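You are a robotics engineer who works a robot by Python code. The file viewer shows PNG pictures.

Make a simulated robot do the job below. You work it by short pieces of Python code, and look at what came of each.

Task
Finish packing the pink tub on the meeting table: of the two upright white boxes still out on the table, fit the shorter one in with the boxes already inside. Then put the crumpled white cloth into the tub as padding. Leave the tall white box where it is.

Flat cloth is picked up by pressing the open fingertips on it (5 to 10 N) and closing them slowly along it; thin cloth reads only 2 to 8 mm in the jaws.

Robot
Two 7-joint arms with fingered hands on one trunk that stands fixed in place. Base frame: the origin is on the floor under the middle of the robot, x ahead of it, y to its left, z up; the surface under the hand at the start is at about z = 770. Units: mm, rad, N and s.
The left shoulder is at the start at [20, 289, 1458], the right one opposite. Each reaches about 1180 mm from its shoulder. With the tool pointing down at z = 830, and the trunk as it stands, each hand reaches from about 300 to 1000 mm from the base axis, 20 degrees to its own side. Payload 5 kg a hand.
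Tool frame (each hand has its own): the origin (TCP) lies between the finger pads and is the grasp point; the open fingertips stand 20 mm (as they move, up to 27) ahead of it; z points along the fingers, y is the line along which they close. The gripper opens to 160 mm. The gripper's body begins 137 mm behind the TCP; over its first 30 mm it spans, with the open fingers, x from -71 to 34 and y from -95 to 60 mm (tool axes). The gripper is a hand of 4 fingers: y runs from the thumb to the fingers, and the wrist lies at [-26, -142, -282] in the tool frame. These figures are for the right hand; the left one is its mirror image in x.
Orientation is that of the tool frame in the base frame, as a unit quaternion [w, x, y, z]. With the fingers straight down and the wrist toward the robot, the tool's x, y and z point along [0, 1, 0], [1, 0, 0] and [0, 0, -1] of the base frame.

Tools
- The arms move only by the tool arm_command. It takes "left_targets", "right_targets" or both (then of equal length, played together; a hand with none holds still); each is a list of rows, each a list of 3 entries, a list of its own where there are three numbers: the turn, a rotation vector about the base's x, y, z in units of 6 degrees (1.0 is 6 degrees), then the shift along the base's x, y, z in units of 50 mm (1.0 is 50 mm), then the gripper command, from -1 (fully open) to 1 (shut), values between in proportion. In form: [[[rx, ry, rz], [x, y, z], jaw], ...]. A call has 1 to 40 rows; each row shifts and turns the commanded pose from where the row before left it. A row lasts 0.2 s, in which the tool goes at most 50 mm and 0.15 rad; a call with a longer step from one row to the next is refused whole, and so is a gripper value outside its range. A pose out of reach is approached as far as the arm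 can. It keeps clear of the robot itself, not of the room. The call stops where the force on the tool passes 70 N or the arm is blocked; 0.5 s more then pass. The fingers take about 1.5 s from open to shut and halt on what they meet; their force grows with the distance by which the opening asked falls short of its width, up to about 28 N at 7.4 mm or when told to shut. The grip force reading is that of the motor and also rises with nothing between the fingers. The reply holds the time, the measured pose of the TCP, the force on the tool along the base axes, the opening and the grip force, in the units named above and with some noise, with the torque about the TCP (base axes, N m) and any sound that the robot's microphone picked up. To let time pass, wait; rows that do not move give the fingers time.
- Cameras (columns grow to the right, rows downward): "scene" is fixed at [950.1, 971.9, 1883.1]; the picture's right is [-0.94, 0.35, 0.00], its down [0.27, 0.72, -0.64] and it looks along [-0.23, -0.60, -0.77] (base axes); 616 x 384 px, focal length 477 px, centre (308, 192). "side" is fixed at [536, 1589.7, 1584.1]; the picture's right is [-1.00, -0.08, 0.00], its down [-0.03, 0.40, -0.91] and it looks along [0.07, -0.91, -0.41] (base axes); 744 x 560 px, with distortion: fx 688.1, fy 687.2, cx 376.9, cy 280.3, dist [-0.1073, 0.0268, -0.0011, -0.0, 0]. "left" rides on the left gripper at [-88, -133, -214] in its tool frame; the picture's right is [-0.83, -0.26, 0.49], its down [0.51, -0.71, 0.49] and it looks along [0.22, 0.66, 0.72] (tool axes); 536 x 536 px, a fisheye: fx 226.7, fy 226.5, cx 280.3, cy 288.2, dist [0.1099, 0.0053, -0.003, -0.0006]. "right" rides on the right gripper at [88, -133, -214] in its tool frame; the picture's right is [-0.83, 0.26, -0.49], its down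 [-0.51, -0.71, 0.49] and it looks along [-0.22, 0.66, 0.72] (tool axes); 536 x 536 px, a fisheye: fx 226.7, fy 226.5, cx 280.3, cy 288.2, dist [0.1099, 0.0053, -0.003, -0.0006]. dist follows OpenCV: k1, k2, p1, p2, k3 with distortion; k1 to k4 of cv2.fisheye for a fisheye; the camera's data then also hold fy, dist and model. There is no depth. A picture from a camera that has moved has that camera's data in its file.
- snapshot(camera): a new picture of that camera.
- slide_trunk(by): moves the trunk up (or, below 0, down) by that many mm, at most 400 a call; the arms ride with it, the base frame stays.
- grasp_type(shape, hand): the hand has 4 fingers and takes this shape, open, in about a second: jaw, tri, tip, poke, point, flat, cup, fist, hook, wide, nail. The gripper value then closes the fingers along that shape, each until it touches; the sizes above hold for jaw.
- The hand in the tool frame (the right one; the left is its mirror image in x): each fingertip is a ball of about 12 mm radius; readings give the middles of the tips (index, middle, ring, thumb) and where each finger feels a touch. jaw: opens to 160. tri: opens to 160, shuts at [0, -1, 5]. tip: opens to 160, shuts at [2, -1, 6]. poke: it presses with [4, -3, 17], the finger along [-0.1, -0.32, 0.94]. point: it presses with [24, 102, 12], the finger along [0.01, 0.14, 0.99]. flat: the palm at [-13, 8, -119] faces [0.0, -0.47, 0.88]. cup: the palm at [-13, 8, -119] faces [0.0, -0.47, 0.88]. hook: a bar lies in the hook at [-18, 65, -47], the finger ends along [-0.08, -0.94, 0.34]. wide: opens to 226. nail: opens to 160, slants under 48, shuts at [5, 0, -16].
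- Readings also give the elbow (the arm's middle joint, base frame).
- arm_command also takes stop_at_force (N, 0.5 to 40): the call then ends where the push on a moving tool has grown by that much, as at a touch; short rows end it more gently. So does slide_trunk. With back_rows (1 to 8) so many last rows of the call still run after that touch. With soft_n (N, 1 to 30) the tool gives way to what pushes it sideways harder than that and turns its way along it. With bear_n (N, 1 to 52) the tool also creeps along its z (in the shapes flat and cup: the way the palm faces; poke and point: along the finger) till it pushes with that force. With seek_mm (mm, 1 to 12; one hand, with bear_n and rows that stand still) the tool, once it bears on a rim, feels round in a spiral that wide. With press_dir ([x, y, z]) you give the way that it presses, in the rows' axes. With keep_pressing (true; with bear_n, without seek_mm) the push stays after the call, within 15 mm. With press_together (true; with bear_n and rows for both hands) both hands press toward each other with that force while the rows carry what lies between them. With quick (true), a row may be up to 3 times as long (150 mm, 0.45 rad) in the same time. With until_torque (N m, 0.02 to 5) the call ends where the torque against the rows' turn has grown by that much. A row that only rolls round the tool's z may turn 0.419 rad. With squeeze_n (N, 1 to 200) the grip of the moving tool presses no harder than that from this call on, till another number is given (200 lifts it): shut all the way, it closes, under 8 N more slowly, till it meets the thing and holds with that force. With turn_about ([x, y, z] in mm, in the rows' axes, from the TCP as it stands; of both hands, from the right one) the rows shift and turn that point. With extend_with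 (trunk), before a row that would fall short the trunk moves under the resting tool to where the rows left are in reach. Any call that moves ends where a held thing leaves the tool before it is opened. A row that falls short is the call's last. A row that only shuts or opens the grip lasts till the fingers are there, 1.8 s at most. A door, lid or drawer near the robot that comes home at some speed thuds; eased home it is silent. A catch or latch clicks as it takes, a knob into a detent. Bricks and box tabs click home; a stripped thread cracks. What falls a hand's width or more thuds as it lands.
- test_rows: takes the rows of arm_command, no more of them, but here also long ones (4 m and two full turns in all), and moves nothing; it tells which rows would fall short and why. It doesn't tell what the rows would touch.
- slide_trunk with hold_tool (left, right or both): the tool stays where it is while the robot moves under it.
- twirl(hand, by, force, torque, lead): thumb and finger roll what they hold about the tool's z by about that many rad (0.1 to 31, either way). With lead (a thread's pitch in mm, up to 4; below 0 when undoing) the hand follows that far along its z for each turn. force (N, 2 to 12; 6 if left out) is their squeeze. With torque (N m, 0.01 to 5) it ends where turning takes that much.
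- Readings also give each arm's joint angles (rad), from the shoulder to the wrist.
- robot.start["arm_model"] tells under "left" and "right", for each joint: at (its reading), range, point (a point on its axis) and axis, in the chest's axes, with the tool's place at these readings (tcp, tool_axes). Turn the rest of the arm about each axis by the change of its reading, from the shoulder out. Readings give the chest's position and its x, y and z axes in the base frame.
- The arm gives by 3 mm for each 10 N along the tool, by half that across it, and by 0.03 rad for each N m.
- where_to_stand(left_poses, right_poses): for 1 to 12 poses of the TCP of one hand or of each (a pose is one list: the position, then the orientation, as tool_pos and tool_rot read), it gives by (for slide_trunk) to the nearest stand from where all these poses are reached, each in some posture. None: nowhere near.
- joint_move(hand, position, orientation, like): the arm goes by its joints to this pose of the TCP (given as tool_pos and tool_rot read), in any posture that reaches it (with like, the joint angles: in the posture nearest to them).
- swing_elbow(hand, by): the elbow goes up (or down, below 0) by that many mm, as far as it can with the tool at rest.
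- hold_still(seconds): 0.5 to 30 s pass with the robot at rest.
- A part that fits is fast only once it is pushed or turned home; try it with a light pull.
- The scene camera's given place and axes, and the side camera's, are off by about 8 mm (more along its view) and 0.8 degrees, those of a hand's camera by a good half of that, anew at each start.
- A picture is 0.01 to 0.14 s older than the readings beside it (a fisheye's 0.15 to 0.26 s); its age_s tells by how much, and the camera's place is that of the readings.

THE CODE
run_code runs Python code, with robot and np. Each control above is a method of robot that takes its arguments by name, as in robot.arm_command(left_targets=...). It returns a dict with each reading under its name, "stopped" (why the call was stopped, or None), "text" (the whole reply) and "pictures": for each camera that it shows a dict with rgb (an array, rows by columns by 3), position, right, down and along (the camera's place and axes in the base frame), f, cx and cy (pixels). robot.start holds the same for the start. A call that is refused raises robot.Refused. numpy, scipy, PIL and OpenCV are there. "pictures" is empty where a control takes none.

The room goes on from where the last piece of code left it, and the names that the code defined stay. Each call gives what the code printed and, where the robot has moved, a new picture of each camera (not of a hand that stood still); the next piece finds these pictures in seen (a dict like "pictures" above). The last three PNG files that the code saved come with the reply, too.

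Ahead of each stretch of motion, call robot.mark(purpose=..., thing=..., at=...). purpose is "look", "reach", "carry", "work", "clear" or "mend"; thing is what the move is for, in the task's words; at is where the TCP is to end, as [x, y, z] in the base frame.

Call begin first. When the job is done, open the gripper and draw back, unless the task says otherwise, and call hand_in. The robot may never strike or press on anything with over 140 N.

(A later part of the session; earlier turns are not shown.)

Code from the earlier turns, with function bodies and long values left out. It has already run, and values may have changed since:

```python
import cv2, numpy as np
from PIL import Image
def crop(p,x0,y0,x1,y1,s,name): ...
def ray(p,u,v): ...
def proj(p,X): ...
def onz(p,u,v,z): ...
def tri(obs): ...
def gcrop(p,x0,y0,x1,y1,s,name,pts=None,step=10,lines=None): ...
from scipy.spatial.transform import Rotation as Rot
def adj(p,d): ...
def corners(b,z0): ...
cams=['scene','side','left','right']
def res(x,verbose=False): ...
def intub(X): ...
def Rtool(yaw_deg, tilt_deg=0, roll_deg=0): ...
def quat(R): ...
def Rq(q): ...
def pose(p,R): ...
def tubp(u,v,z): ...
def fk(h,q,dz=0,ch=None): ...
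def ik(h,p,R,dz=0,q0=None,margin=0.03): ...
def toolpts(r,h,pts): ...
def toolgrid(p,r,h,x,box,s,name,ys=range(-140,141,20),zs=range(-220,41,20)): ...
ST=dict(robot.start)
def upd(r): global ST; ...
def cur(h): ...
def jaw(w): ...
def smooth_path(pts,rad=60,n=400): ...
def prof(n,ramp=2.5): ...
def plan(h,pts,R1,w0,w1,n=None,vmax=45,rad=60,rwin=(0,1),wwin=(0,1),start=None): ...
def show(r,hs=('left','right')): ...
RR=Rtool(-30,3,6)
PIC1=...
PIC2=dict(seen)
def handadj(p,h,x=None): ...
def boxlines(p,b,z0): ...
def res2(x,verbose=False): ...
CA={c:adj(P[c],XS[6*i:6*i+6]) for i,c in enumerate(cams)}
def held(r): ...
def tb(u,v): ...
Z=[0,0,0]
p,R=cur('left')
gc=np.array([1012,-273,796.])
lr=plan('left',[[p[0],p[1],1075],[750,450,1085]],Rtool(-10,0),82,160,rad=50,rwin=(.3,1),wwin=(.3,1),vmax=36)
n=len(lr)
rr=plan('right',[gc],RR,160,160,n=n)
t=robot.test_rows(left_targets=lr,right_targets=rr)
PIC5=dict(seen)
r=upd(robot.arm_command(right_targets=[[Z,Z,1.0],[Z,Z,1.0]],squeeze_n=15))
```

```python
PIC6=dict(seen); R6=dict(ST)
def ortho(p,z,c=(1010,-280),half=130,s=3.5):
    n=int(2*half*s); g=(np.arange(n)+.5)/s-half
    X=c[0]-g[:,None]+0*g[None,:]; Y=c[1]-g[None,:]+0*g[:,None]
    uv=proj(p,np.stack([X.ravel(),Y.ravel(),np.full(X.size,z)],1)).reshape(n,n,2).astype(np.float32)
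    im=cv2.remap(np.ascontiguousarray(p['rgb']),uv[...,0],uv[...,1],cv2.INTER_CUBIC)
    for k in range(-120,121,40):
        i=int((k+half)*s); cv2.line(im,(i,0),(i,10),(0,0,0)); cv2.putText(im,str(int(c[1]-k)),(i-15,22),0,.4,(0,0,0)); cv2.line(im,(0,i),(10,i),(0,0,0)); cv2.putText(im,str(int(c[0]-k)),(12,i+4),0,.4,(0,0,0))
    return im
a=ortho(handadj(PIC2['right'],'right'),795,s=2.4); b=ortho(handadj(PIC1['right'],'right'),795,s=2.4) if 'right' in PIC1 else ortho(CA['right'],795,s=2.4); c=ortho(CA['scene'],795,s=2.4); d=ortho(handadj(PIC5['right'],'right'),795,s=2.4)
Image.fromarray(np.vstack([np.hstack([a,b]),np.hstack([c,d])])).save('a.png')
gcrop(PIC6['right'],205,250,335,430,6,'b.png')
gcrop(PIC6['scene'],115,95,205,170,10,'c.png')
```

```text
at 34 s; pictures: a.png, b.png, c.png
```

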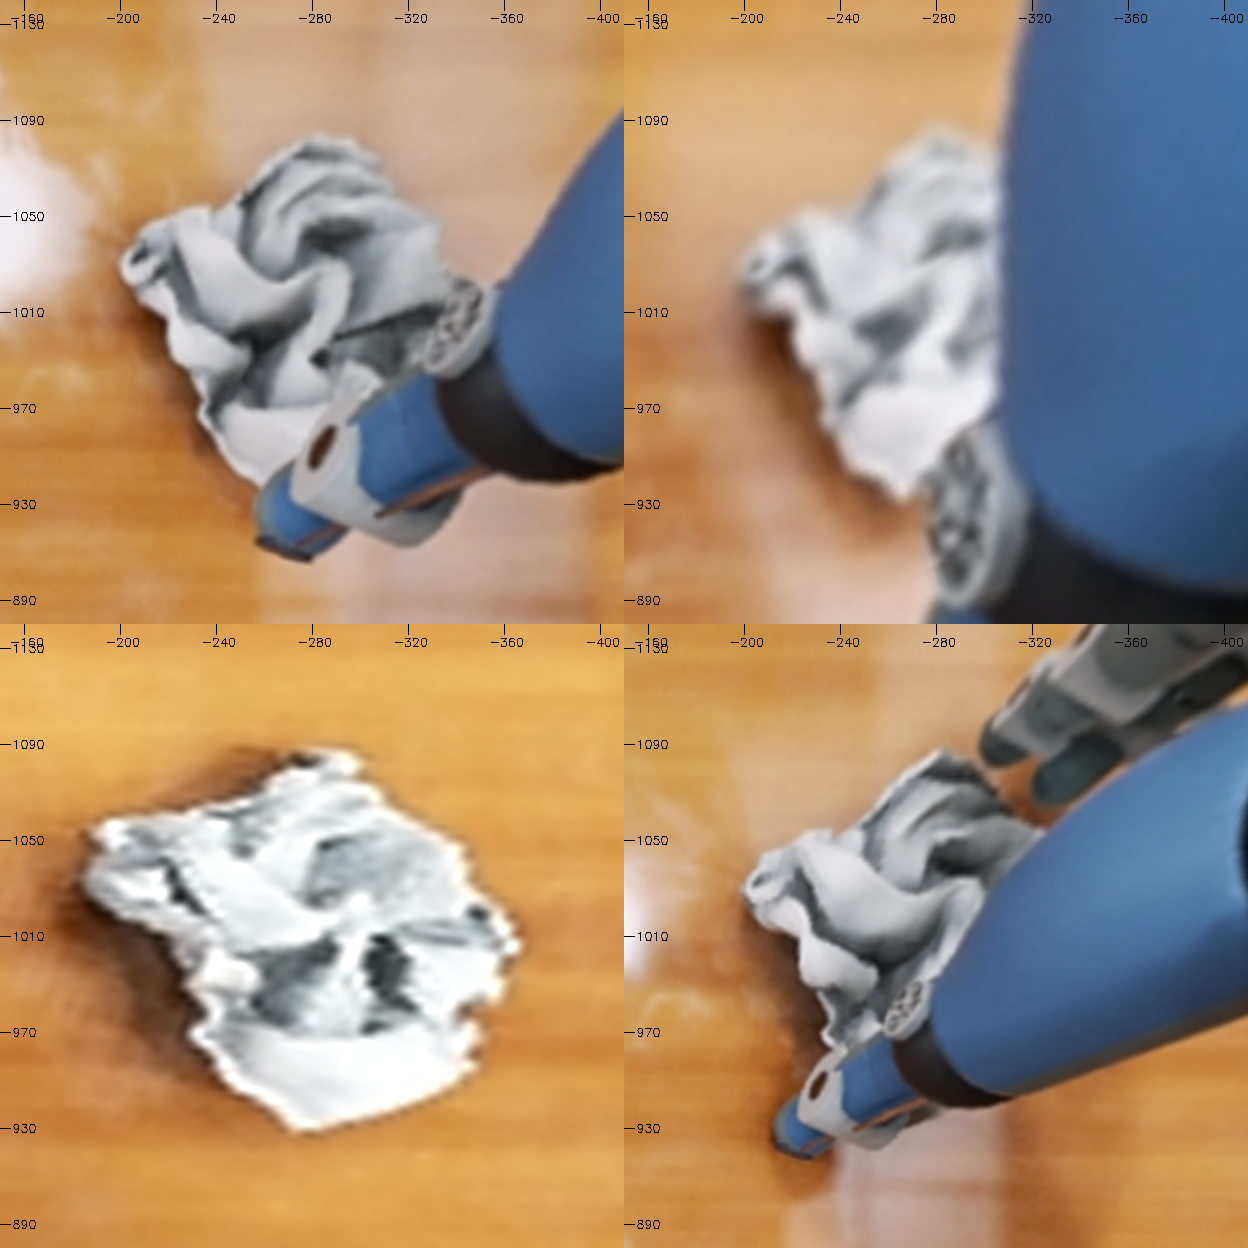

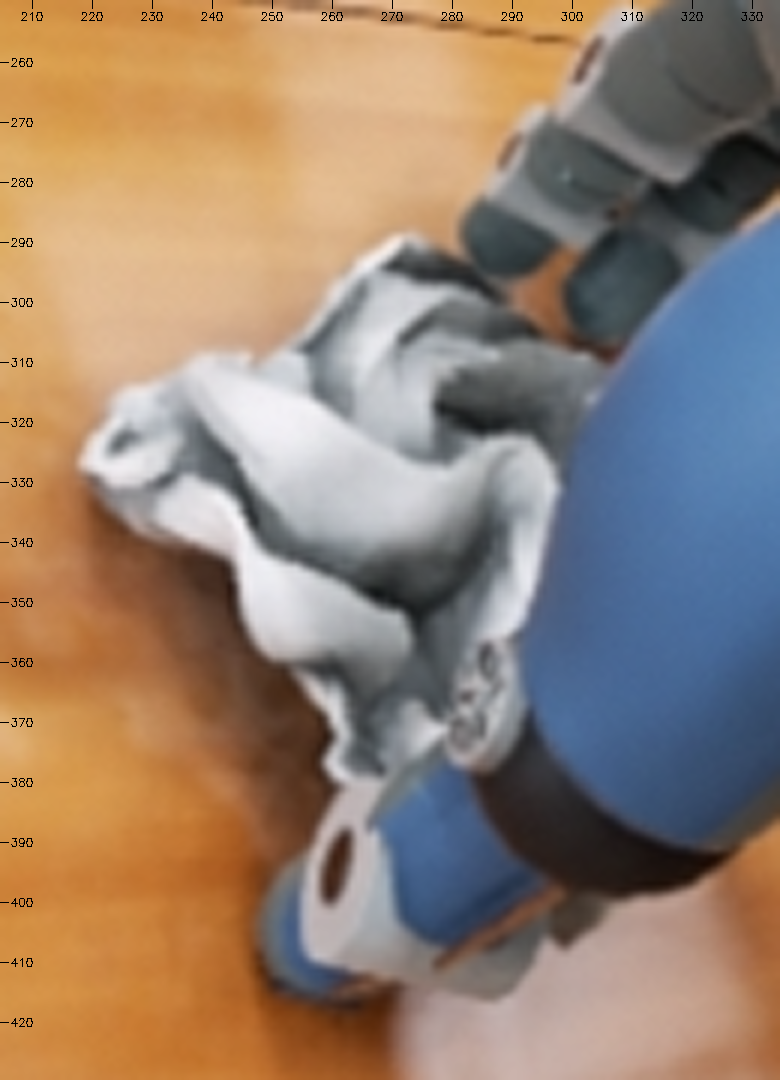

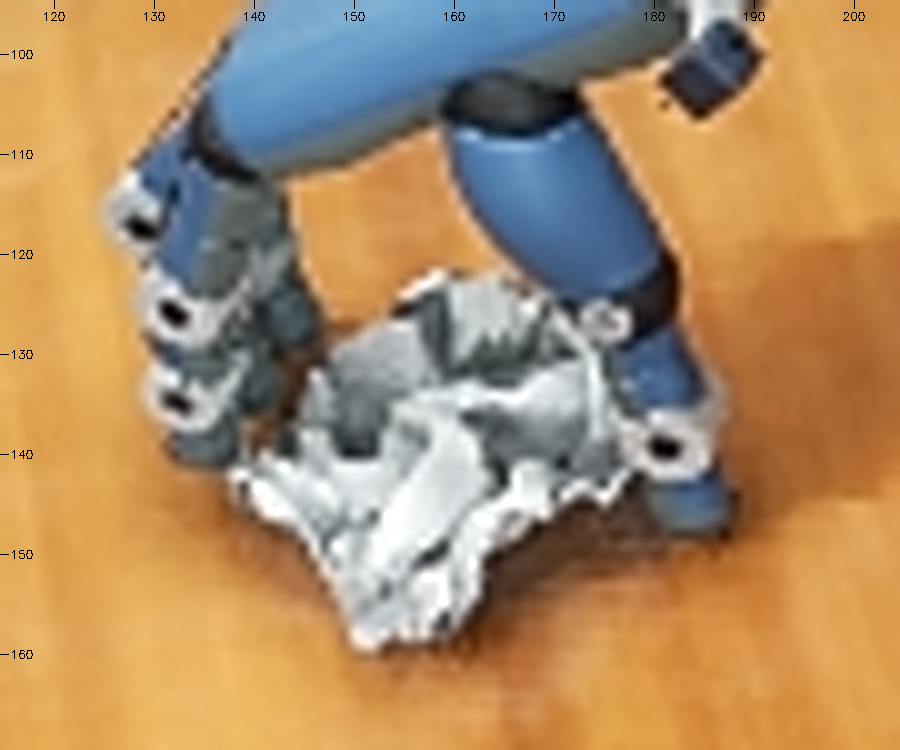

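```python
p,R=cur('right'); RR2=Rtool(-30,-1,5)
tgt=np.array([p[0],p[1],792.5])
rv=Rot.from_matrix(RR2@R.T).as_rotvec()/np.radians(6); d=(tgt-p)/50
rows=[[Z,Z,jaw(154)]]+[[(rv/3).tolist(),(d/3).tolist(),jaw(154)]]*3
t=robot.test_rows(right_targets=rows); print(t['text'])
if 'every row is in reach' in t['text']:
    robot.mark(purpose='reach',thing='crumpled white cloth',at=tgt.tolist())
    r=upd(robot.arm_command(right_targets=rows,stop_at_force=4)); show(r,['right'])
    print(toolpts(r,'right',r['right_fingertips']))
```

```text
every row is in reach
right fingertips at the last pose, as now bent (base frame): [[1089.0, -306.0, 784.0], [1074.0, -332.0, 782.0], [1056.0, -356.0, 785.0], [945.0, -236.0, 786.0]]
stopped stopped in row 4 (right hand): the force on the tool changed by as much as was asked; the commanded pose now lies on the row's line, as far along as the tool got t 37.1
right {'tool_pos': [1013.9, -275.8, 794.1], 'tool_rot': [-0.024, 0.866, 0.498, 0.036], 'wrist_force': [0.1, 0.3, -0.5], 'moment': [-0.04, -0.11, -0.02], 'grip_width': 153.9, 'grasp_force': 0.0, 'shape': 'jaw', 'fingertips': [[11.0, 88.3, 6.4], [-18.5, 89.2, 5.8], [-47.6, 90.0, 0.9], [-0.1, -90.1, 4.3]], 'joint angles': [1.553, 0.103, 0.71, 0.471, 1.806, 0.728, -2.028], 'elbow': [466.6, -313.4, 1206.8]}
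{"right joints allow a turn about the tool's z of": [0.0, -0.524], 'trunk travel left (down, up)': [-242.0, 448.0], 'chest position': [11.7, 3.0, 1239.8], 'chest axes': [[1.0, 0.0, -0.0094], [0.0, 1.0, -0.0019], [0.0094, 0.0019, 1.0]], 'stopped in row 4 (right hand)': "the force on the tool changed by as much as was asked; the commanded pose now lies on the row's line, as far along as the tool got"}
[[1095.988 -310.227  788.168]
 [1081.954 -336.124  786.216]
 [1067.869 -361.96   788.583]
 [ 936.132 -230.255  790.322]]
at 37 s; pictures: scene, right, side
```

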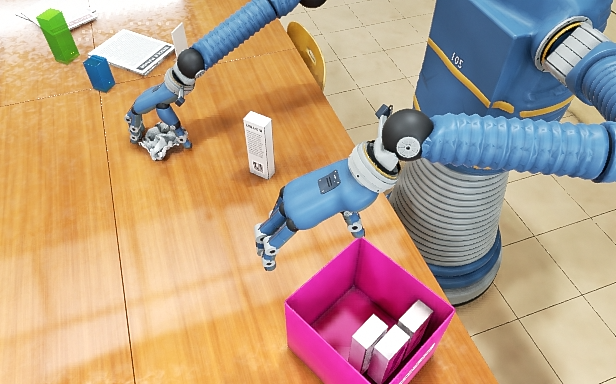

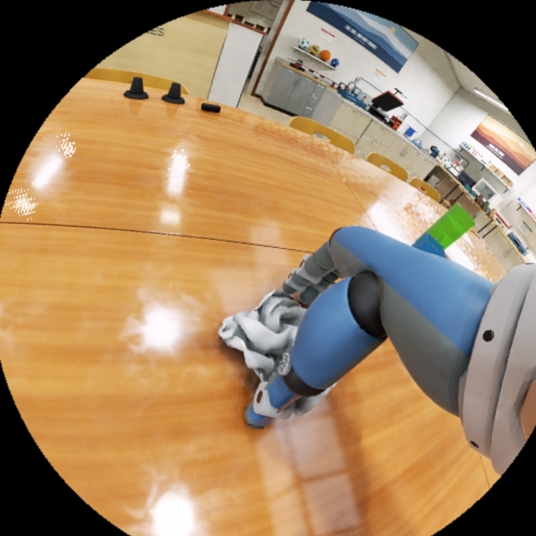

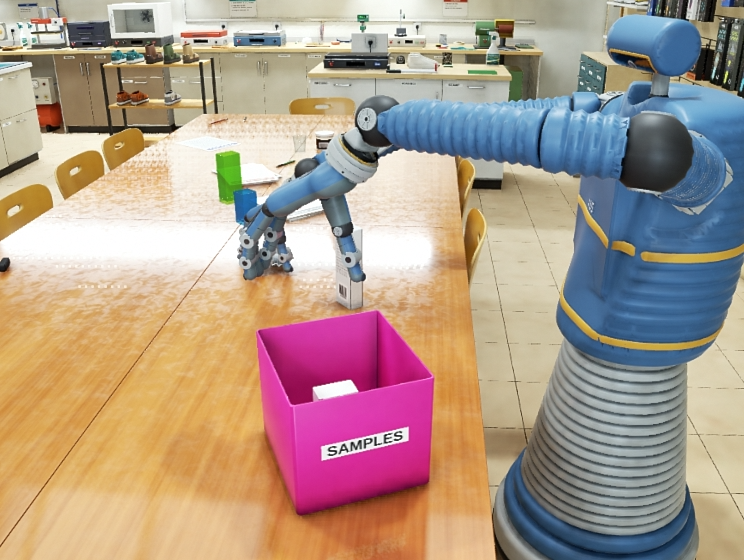

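```python
r=upd(robot.arm_command(right_targets=[[Z,Z,1.0],[Z,Z,1.0]],squeeze_n=14)); show(r,['right'])
R7=dict(ST)
if r['right_grip_width']>100 and r['right_grasp_force']>8:
    robot.mark(purpose='carry',thing='crumpled white cloth',at=[740.,200.,1030.])
    r=upd(robot.arm_command(right_targets=[[Z,[0,0,.1],1.0],[Z,[0,0,.25],1.0],[Z,[-.05,0,.4],1.0],[Z,[-.1,.05,.4],1.0]])); show(r,['right'])
```

```text
stopped None t 38.6
right {'tool_pos': [1012.9, -274.3, 794.7], 'tool_rot': [-0.023, 0.866, 0.498, 0.037], 'wrist_force': [-1.6, 0.0, 0.3], 'mean force': [0.0, 0.04, 0.08], 'moment': [-0.04, 0.02, 0.02], 'grip_width': 142.9, 'grasp_force': 14.1, 'shape': 'jaw', 'fingertips': [[10.3, 84.1, 6.4], [-20.4, 80.3, 5.6], [-48.2, 78.4, -0.1], [0.0, -80.8, 7.0]], 'touch': [[8.2, 74.5, 8.9], [-14.6, 71.0, 5.9], None, [-4.5, -69.4, -7.9]], 'joint angles': [1.571, 0.113, 0.696, 0.515, 1.791, 0.717, -1.995], 'elbow': [469.9, -317.3, 1213.4]}
{"right joints allow a turn about the tool's z of": [0.0, -0.524], 'trunk travel left (down, up)': [-242.0, 448.0], 'chest position': [11.6, 3.3, 1239.8], 'chest axes': [[1.0, 0.0, -0.0094], [0.0, 1.0, -0.0021], [0.0094, 0.0021, 1.0]]}
stopped stopped in row 4 (right hand): the held thing left the tool; the commanded pose is now the measured one t 40.1
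right {'tool_pos': [1010.4, -273.1, 832.2], 'tool_rot': [-0.022, 0.866, 0.497, 0.038], 'wrist_force': [0.2, 0.4, -1.3], 'moment': [0.05, 0.01, 0.0], 'grip_width': 121.6, 'grasp_force': 11.9, 'shape': 'jaw', 'fingertips': [[10.9, 68.6, 8.0], [-18.2, 71.2, 6.3], [-48.1, 72.2, -0.4], [0.7, -63.6, 6.7]], 'touch': [None, None, None, [-3.6, -54.1, 15.6]], 'joint angles': [1.653, 0.143, 0.693, 0.621, 1.763, 0.74, -1.946], 'elbow': [467.4, -330.8, 1248.5]}
{"right joints allow a turn about the tool's z of": [0.175, -0.524], 'trunk travel left (down, up)': [-243.0, 447.0], 'chest position': [11.6, 2.4, 1239.4], 'chest axes': [[1.0, 0.0, -0.0099], [0.0, 1.0, -0.0021], [0.0099, 0.0021, 0.9999]], 'stopped in row 4 (right hand)': 'the held thing left the tool; the commanded pose is now the measured one'}
at 40 s; pictures: scene, right, side
```

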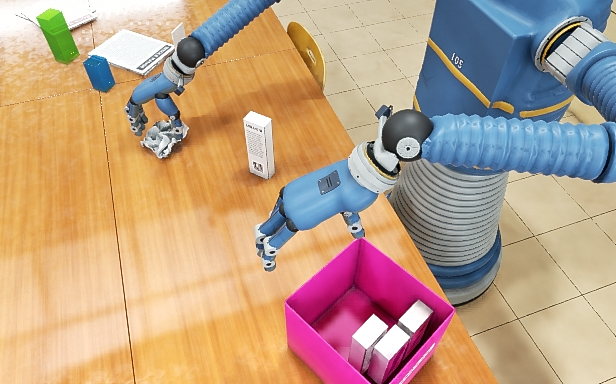

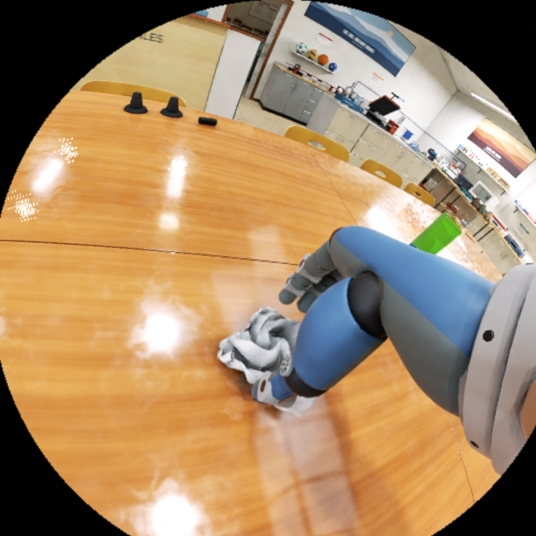

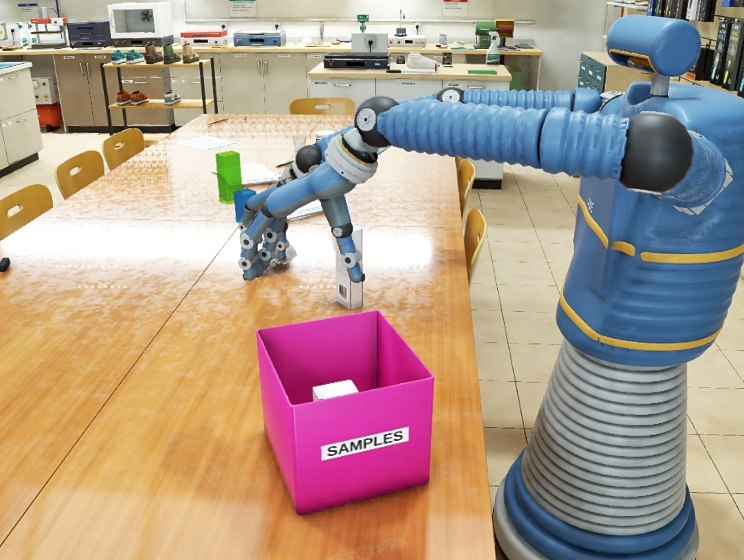

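```python
PIC8=dict(seen); R8=dict(ST)
gcrop(PIC8['right'],205,260,335,430,6,'a.png')
gcrop(PIC8['scene'],115,90,205,170,10,'b.png')
l=robot.snapshot(camera='left')['pictures']['left']; PIC8['left']=l
gcrop(l,425,110,505,200,10,'c.png')
print(toolpts(R8,'right',R8['right_fingertips']),toolpts(R8,'right',[R8['right_touch'][3]]))
```

```text
[[1075.461 -297.724  825.165]
 [1063.007 -324.193  824.303]
 [1048.55  -350.923  828.352]
 [ 956.132 -239.905  825.608]] [[ 962.566 -247.72   816.362]]
at 42 s; pictures: a.png, b.png, c.png
```

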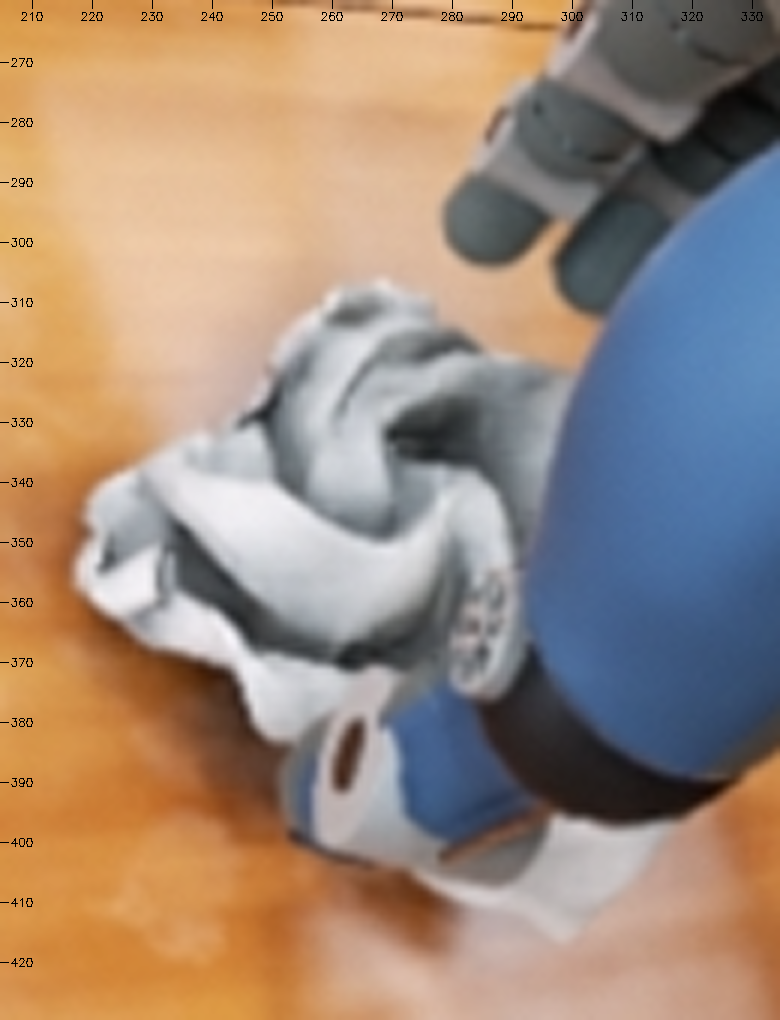

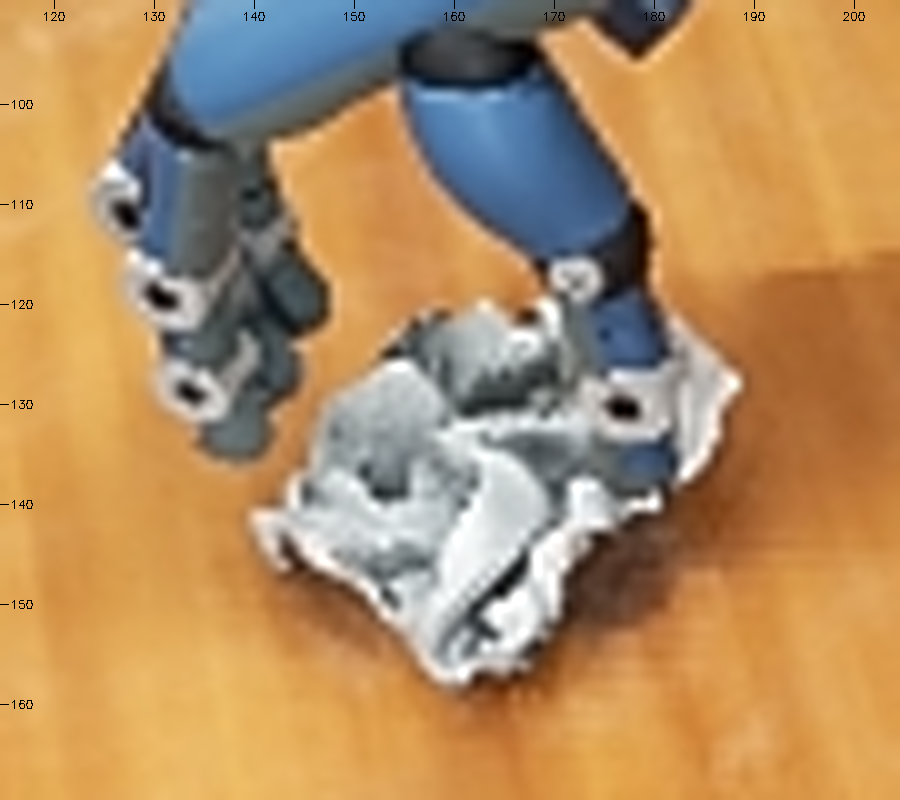

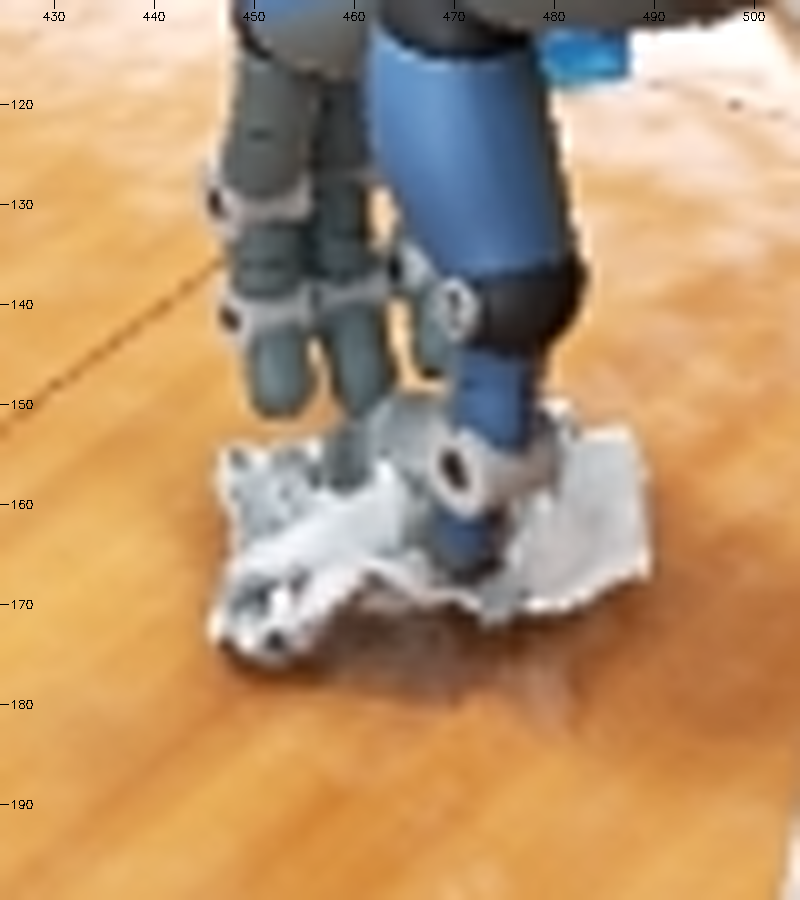

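```python
PIC9={}
for c in cams:
    q=robot.snapshot(camera=c); PIC9[c]=q['pictures'][c]
print(q['text'])
gcrop(PIC9['right'],205,260,335,430,6,'a.png')
gcrop(PIC9['scene'],115,90,205,170,10,'b.png')
gcrop(PIC9['left'],425,110,505,200,10,'c.png')
```

```text
taken
at 42 s; pictures: a.png, b.png, c.png
```

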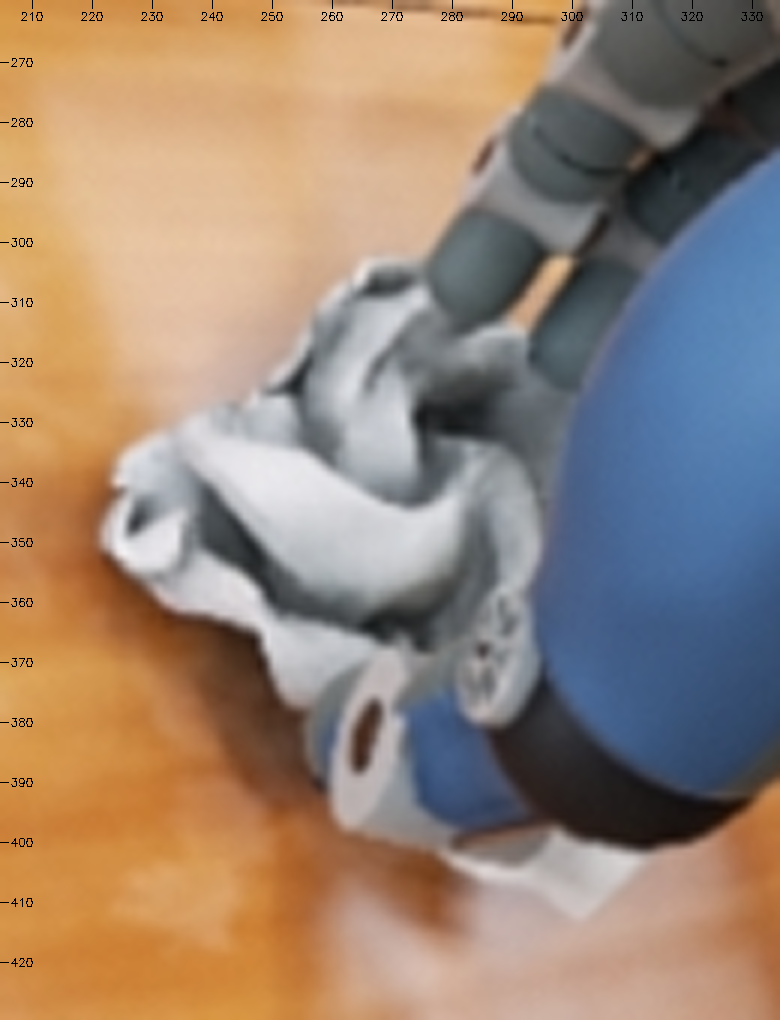

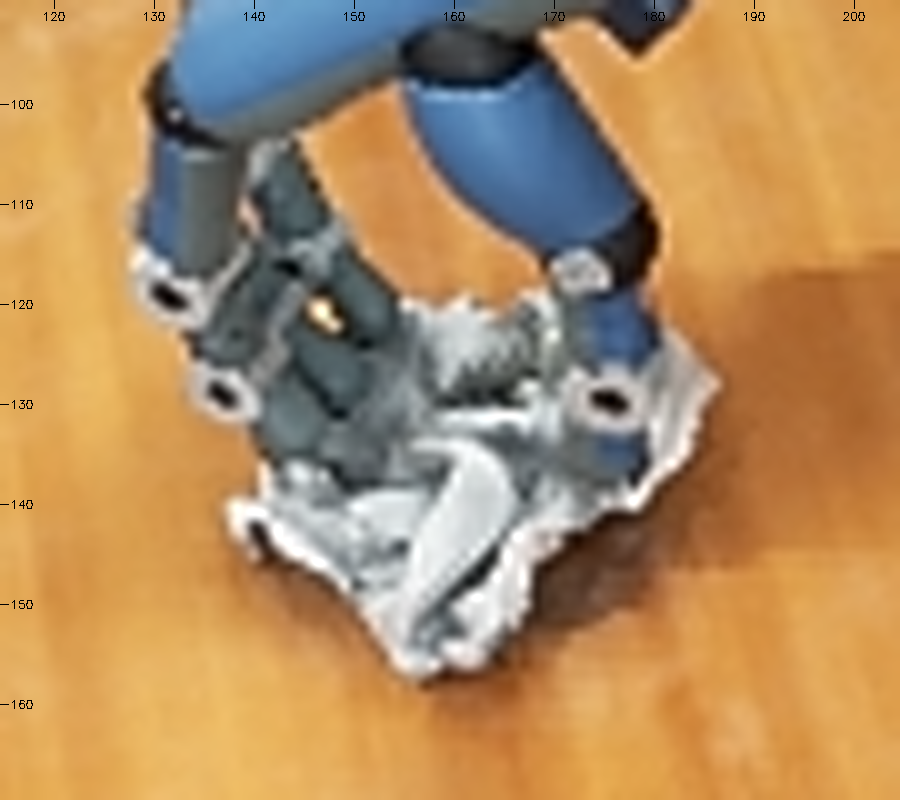

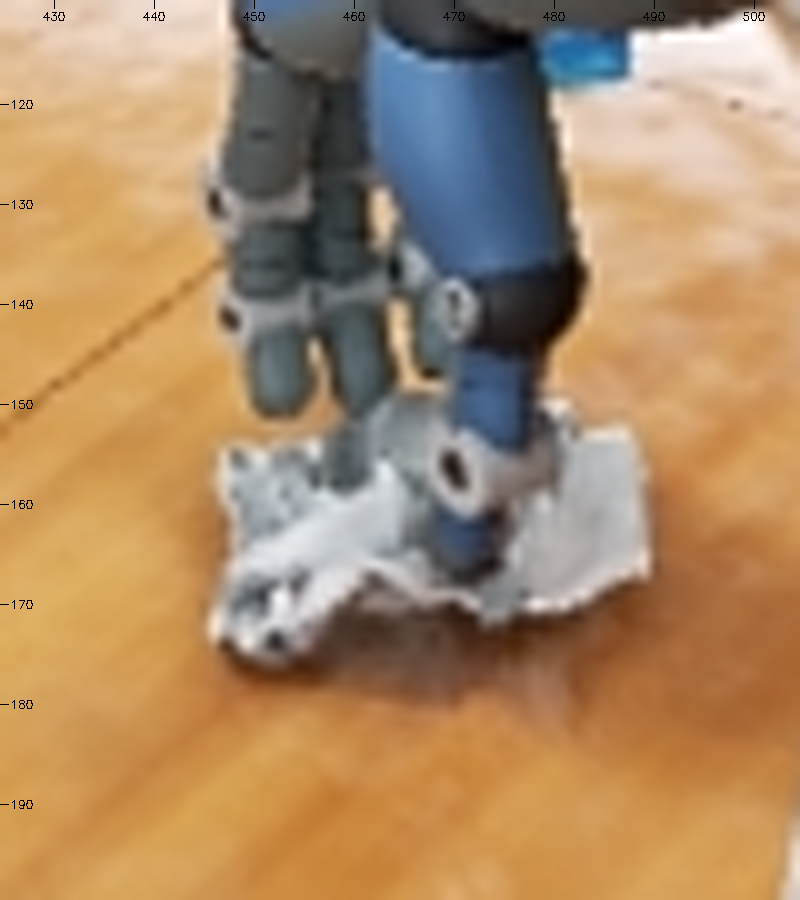

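```python
r=upd(robot.hold_still(seconds=0.5)); show(r,['right'])
print(toolpts(r,'right',r['right_fingertips']))
print([None if t is None else toolpts(r,'right',[t])[0].round(1) for t in r.get('right_touch',[])])
R9=dict(ST)
gcrop(robot.snapshot(camera='side')['pictures']['side'],225,200,315,290,10,'a.png')
```

```text
stopped None t 42.3
right {'tool_pos': [1009.2, -275.6, 832.9], 'tool_rot': [-0.019, 0.866, 0.499, 0.04], 'wrist_force': [0.3, -0.8, 2.6], 'mean force': [0.29, -0.24, 1.49], 'moment': [-0.07, -0.06, 0.02], 'grip_width': 64.1, 'grasp_force': 0.1, 'shape': 'jaw', 'fingertips': [[9.8, 39.6, 6.0], [-19.1, 39.4, 6.5], [-48.0, 37.7, -0.5], [0.3, -53.0, 5.1]], 'touch': [None, [-25.9, 34.8, 19.6], None, None], 'joint angles': [1.656, 0.145, 0.689, 0.627, 1.758, 0.737, -1.937], 'elbow': [464.7, -331.7, 1253.6]}
{'trunk travel left (down, up)': [-243.0, 447.0], 'chest position': [11.4, 1.7, 1239.1], 'chest axes': [[1.0, 0.0, -0.0092], [0.0, 1.0, -0.0021], [0.0092, 0.0021, 1.0]]}
[[1048.648 -286.585  828.065]
 [1034.072 -311.359  825.018]
 [1017.821 -335.926  829.43 ]
 [ 963.761 -248.378  827.475]]
[None, array([1027.4, -314. ,  811.3]), None, None]
at 42 s; pictures: scene, right, side, a.png
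```

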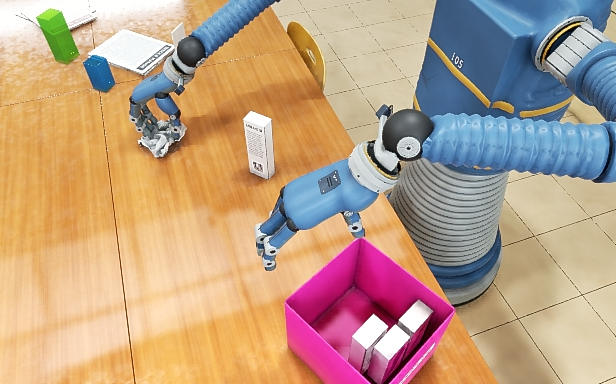

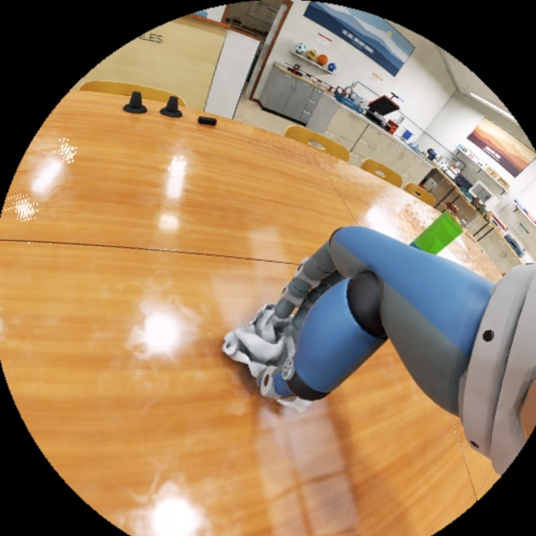

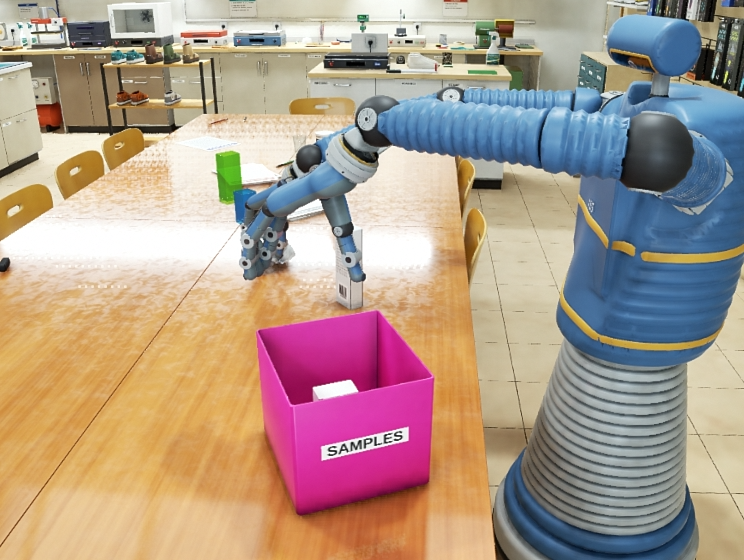

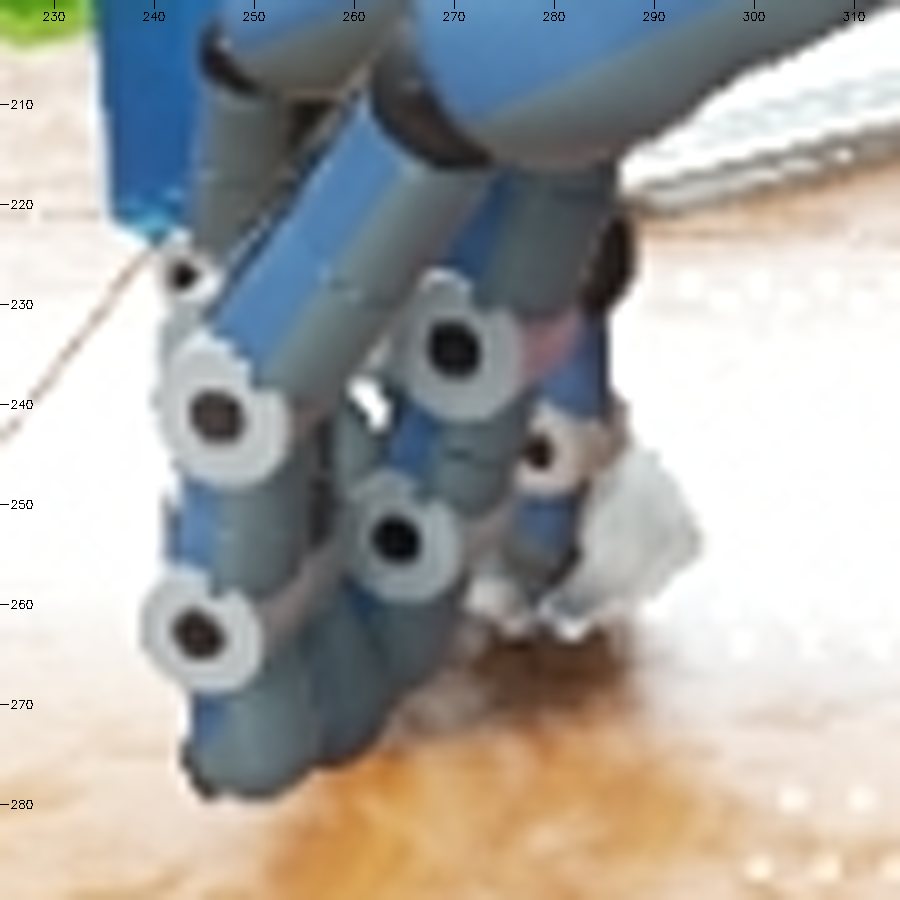

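```python
V0={'scene':CA['scene'],'side':CA['side'],'left':CA['left'],'r0':CA['right'],'r1':handadj(PIC1['right'],'right'),'r2':handadj(PIC2['right'],'right'),'r5':handadj(PIC5['right'],'right'),'l5':handadj(PIC5['left'],'left'),'l2':handadj(PIC2['left'],'left')}
gcrop(V0['left'],425,172,480,212,16,'a.png',step=5)
gcrop(V0['l5'],432,140,492,190,15,'b.png',step=5)
ims=[ortho(V0[k],z,s=1.7,half=110) for z in (782,797,812) for k in ('scene','left','r2')]
Image.fromarray(np.vstack([np.hstack(ims[3*i:3*i+3]) for i in range(3)])).save('c.png')
```

```text
Traceback (most recent call last):
  File "code27", line 2, in <module>
    V0={'scene':CA['scene'],'side':CA['side'],'left':CA['left'],'r0':CA['right'],'r1':handadj(PIC1['right'],'right'),'r2':handadj(PIC2['right'],'right'),'r5':handadj(PIC5['right'],'right'),'l5':handadj(PIC5['left'],'left'),'l2':handadj(PIC2['left'],'left')}
                                                                                              ~~~~^^^^^^^^^
KeyError: 'right'
at 42 s; pictures: none, as the robot has not moved
```

```python
V0={'scene':CA['scene'],'side':CA['side'],'left':CA['left'],'r0':CA['right'],'r2':handadj(PIC2['right'],'right'),'r5':handadj(PIC5['right'],'right'),'l5':handadj(PIC5['left'],'left'),'l2':handadj(PIC2['left'],'left')}
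gcrop(V0['left'],425,172,480,212,16,'a.png',step=5)
gcrop(V0['l5'],432,140,492,190,15,'b.png',step=5)
ims=[ortho(V0[k],z,s=1.7,half=110) for z in (782,797,812) for k in ('scene','left','r2')]
Image.fromarray(np.vstack([np.hstack(ims[3*i:3*i+3]) for i in range(3)])).save('c.png')
```

```text
at 42 s; pictures: a.png, b.png, c.png
```

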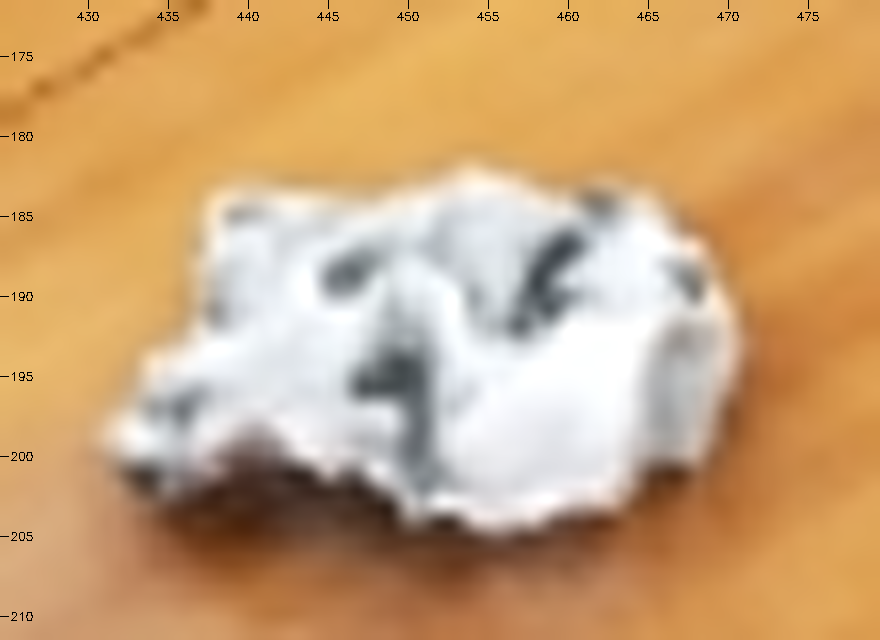

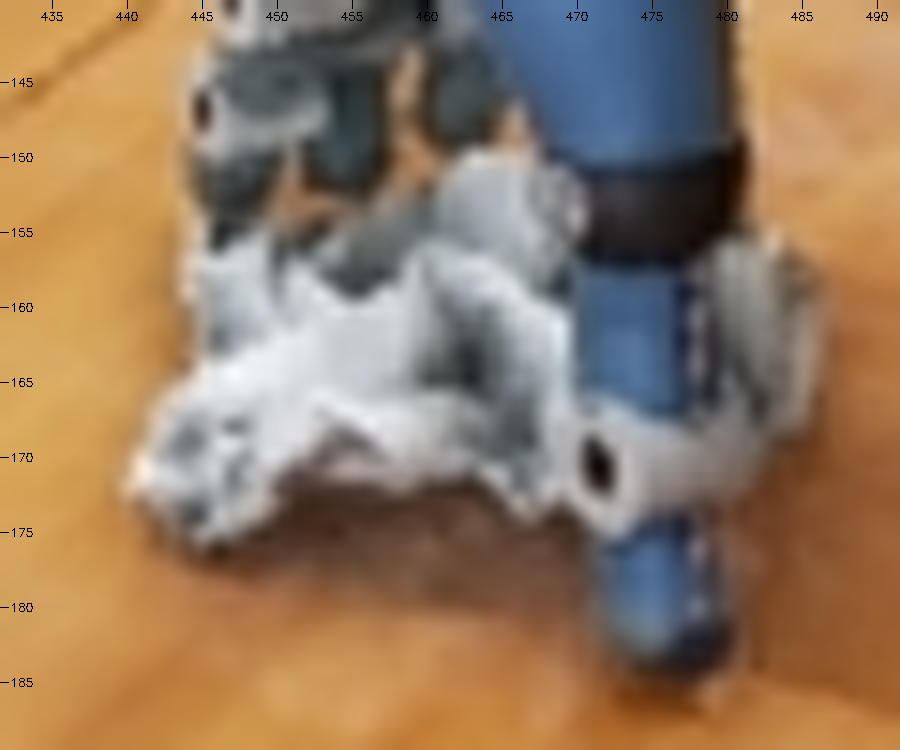

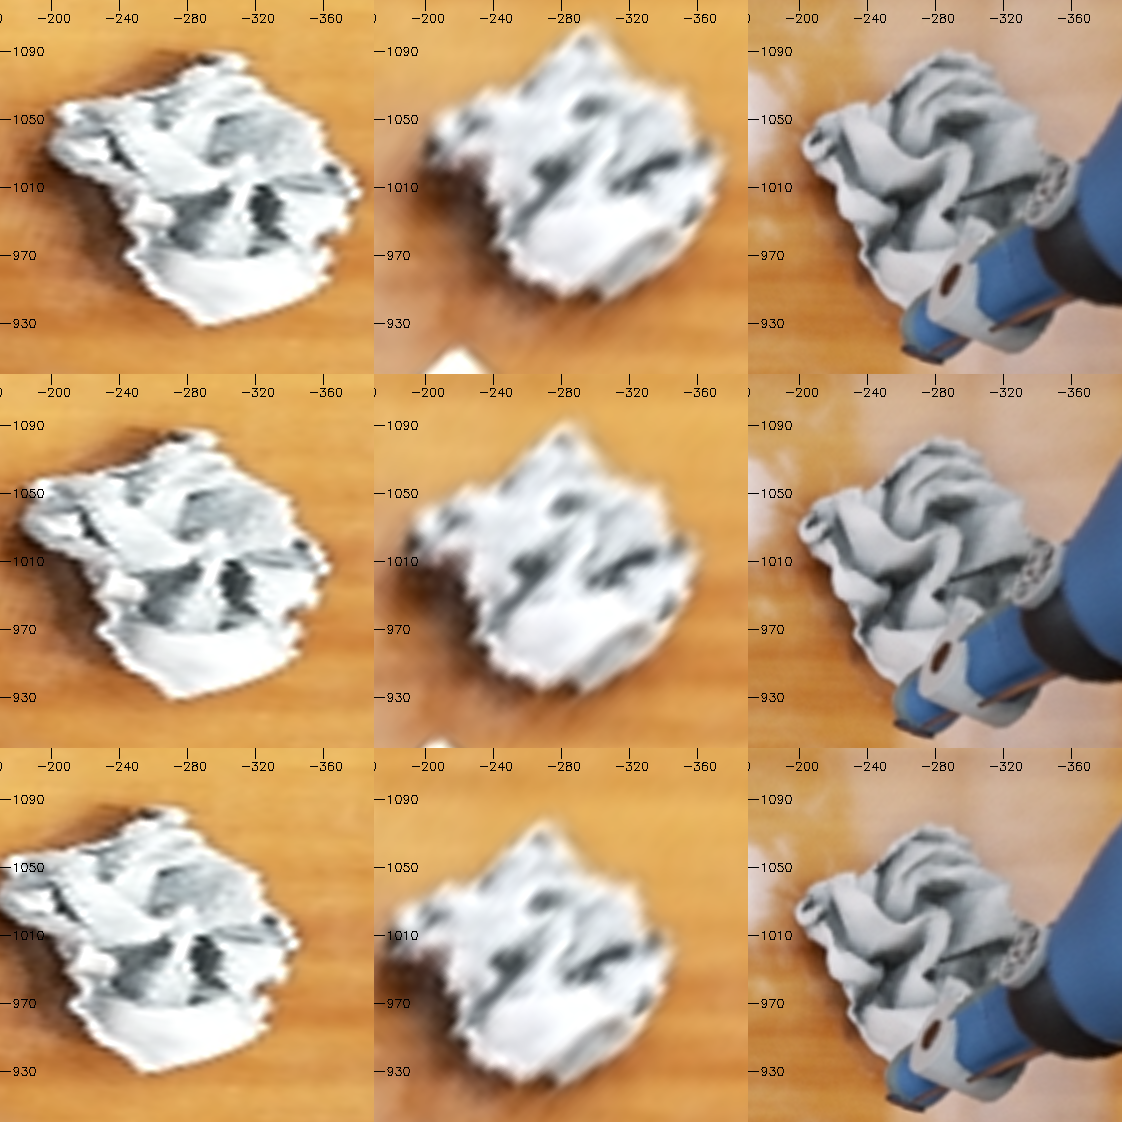

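```python
F={'Edark':dict(scene=(138.3,143.7),side=(243,260),left=(439.5,184.8),r2=(243,327)),
'fin':dict(scene=(147,129),left=(454,182),r2=(272.5,342),l5=(463,150),side=(259,248.5)),
'S1dark':dict(scene=(155,125.5),left=(462,184.3)),
'S1':dict(scene=(158.5,121.7),left=(465,183.5),side=(272,247.3)),
'low':dict(scene=(176,145.3),side=(276,266),left=(450.5,204),l5=(466.5,174),r2=(224.5,395)),
'W':dict(scene=(186.3,134),side=(290.5,258),left=(463,203)),
'N1':dict(scene=(151,160),side=(246.5,272.5),left=(431,198.5),l5=(440,171)),
'Nhole':dict(r2=(202.5,352.5),r5=(224.5,323)),
'ridge':dict(scene=(158,137),r2=(253,352),l5=(460,156.5),left=(450,187.5),r5=(290,323.5)),
'S2':dict(scene=(174.5,121.7),side=(285,247),left=(469,191.5))}
FX={}
for k,o in F.items():
    X,e=tri([(V0[c],*uv) for c,uv in o.items()]); FX[k]=X; print(k,X.round(0),e)
PIC10={c:robot.snapshot(camera=c)['pictures'][c] for c in cams}
V1={c:handadj(PIC10[c],c) for c in cams}
gcrop(V1['right'],205,280,335,430,7,'a.png')
gcrop(V1['scene'],125,105,200,170,13,'b.png',step=5)
gcrop(V1['left'],435,135,500,190,14,'c.png',step=5)
```

```text
Edark [1083. -284.  790.] [1.2, 2.3, 4.1, 3.0]
fin [1043. -326.  807.] [3.5, 1.3, 2.0, 3.1, 3.0]
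S1dark [1019. -350.  795.] [0.6, 0.6]
S1 [1006. -353.  805.] [1.0, 1.0, 1.1]
low [ 969. -234.  791.] [1.2, 2.3, 1.1, 3.6, 2.0]
W [ 929. -259.  808.] [1.2, 2.0, 1.3]
N1 [1055. -209.  780.] [1.9, 2.1, 1.0, 0.8]
Nhole [1035. -208.  792.] [0.4, 0.4]
ridge [1023. -282.  809.] [7.5, 3.2, 3.3, 5.1, 0.8]
S2 [ 955. -318.  818.] [0.9, 3.6, 3.3]
at 42 s; pictures: a.png, b.png, c.png
```

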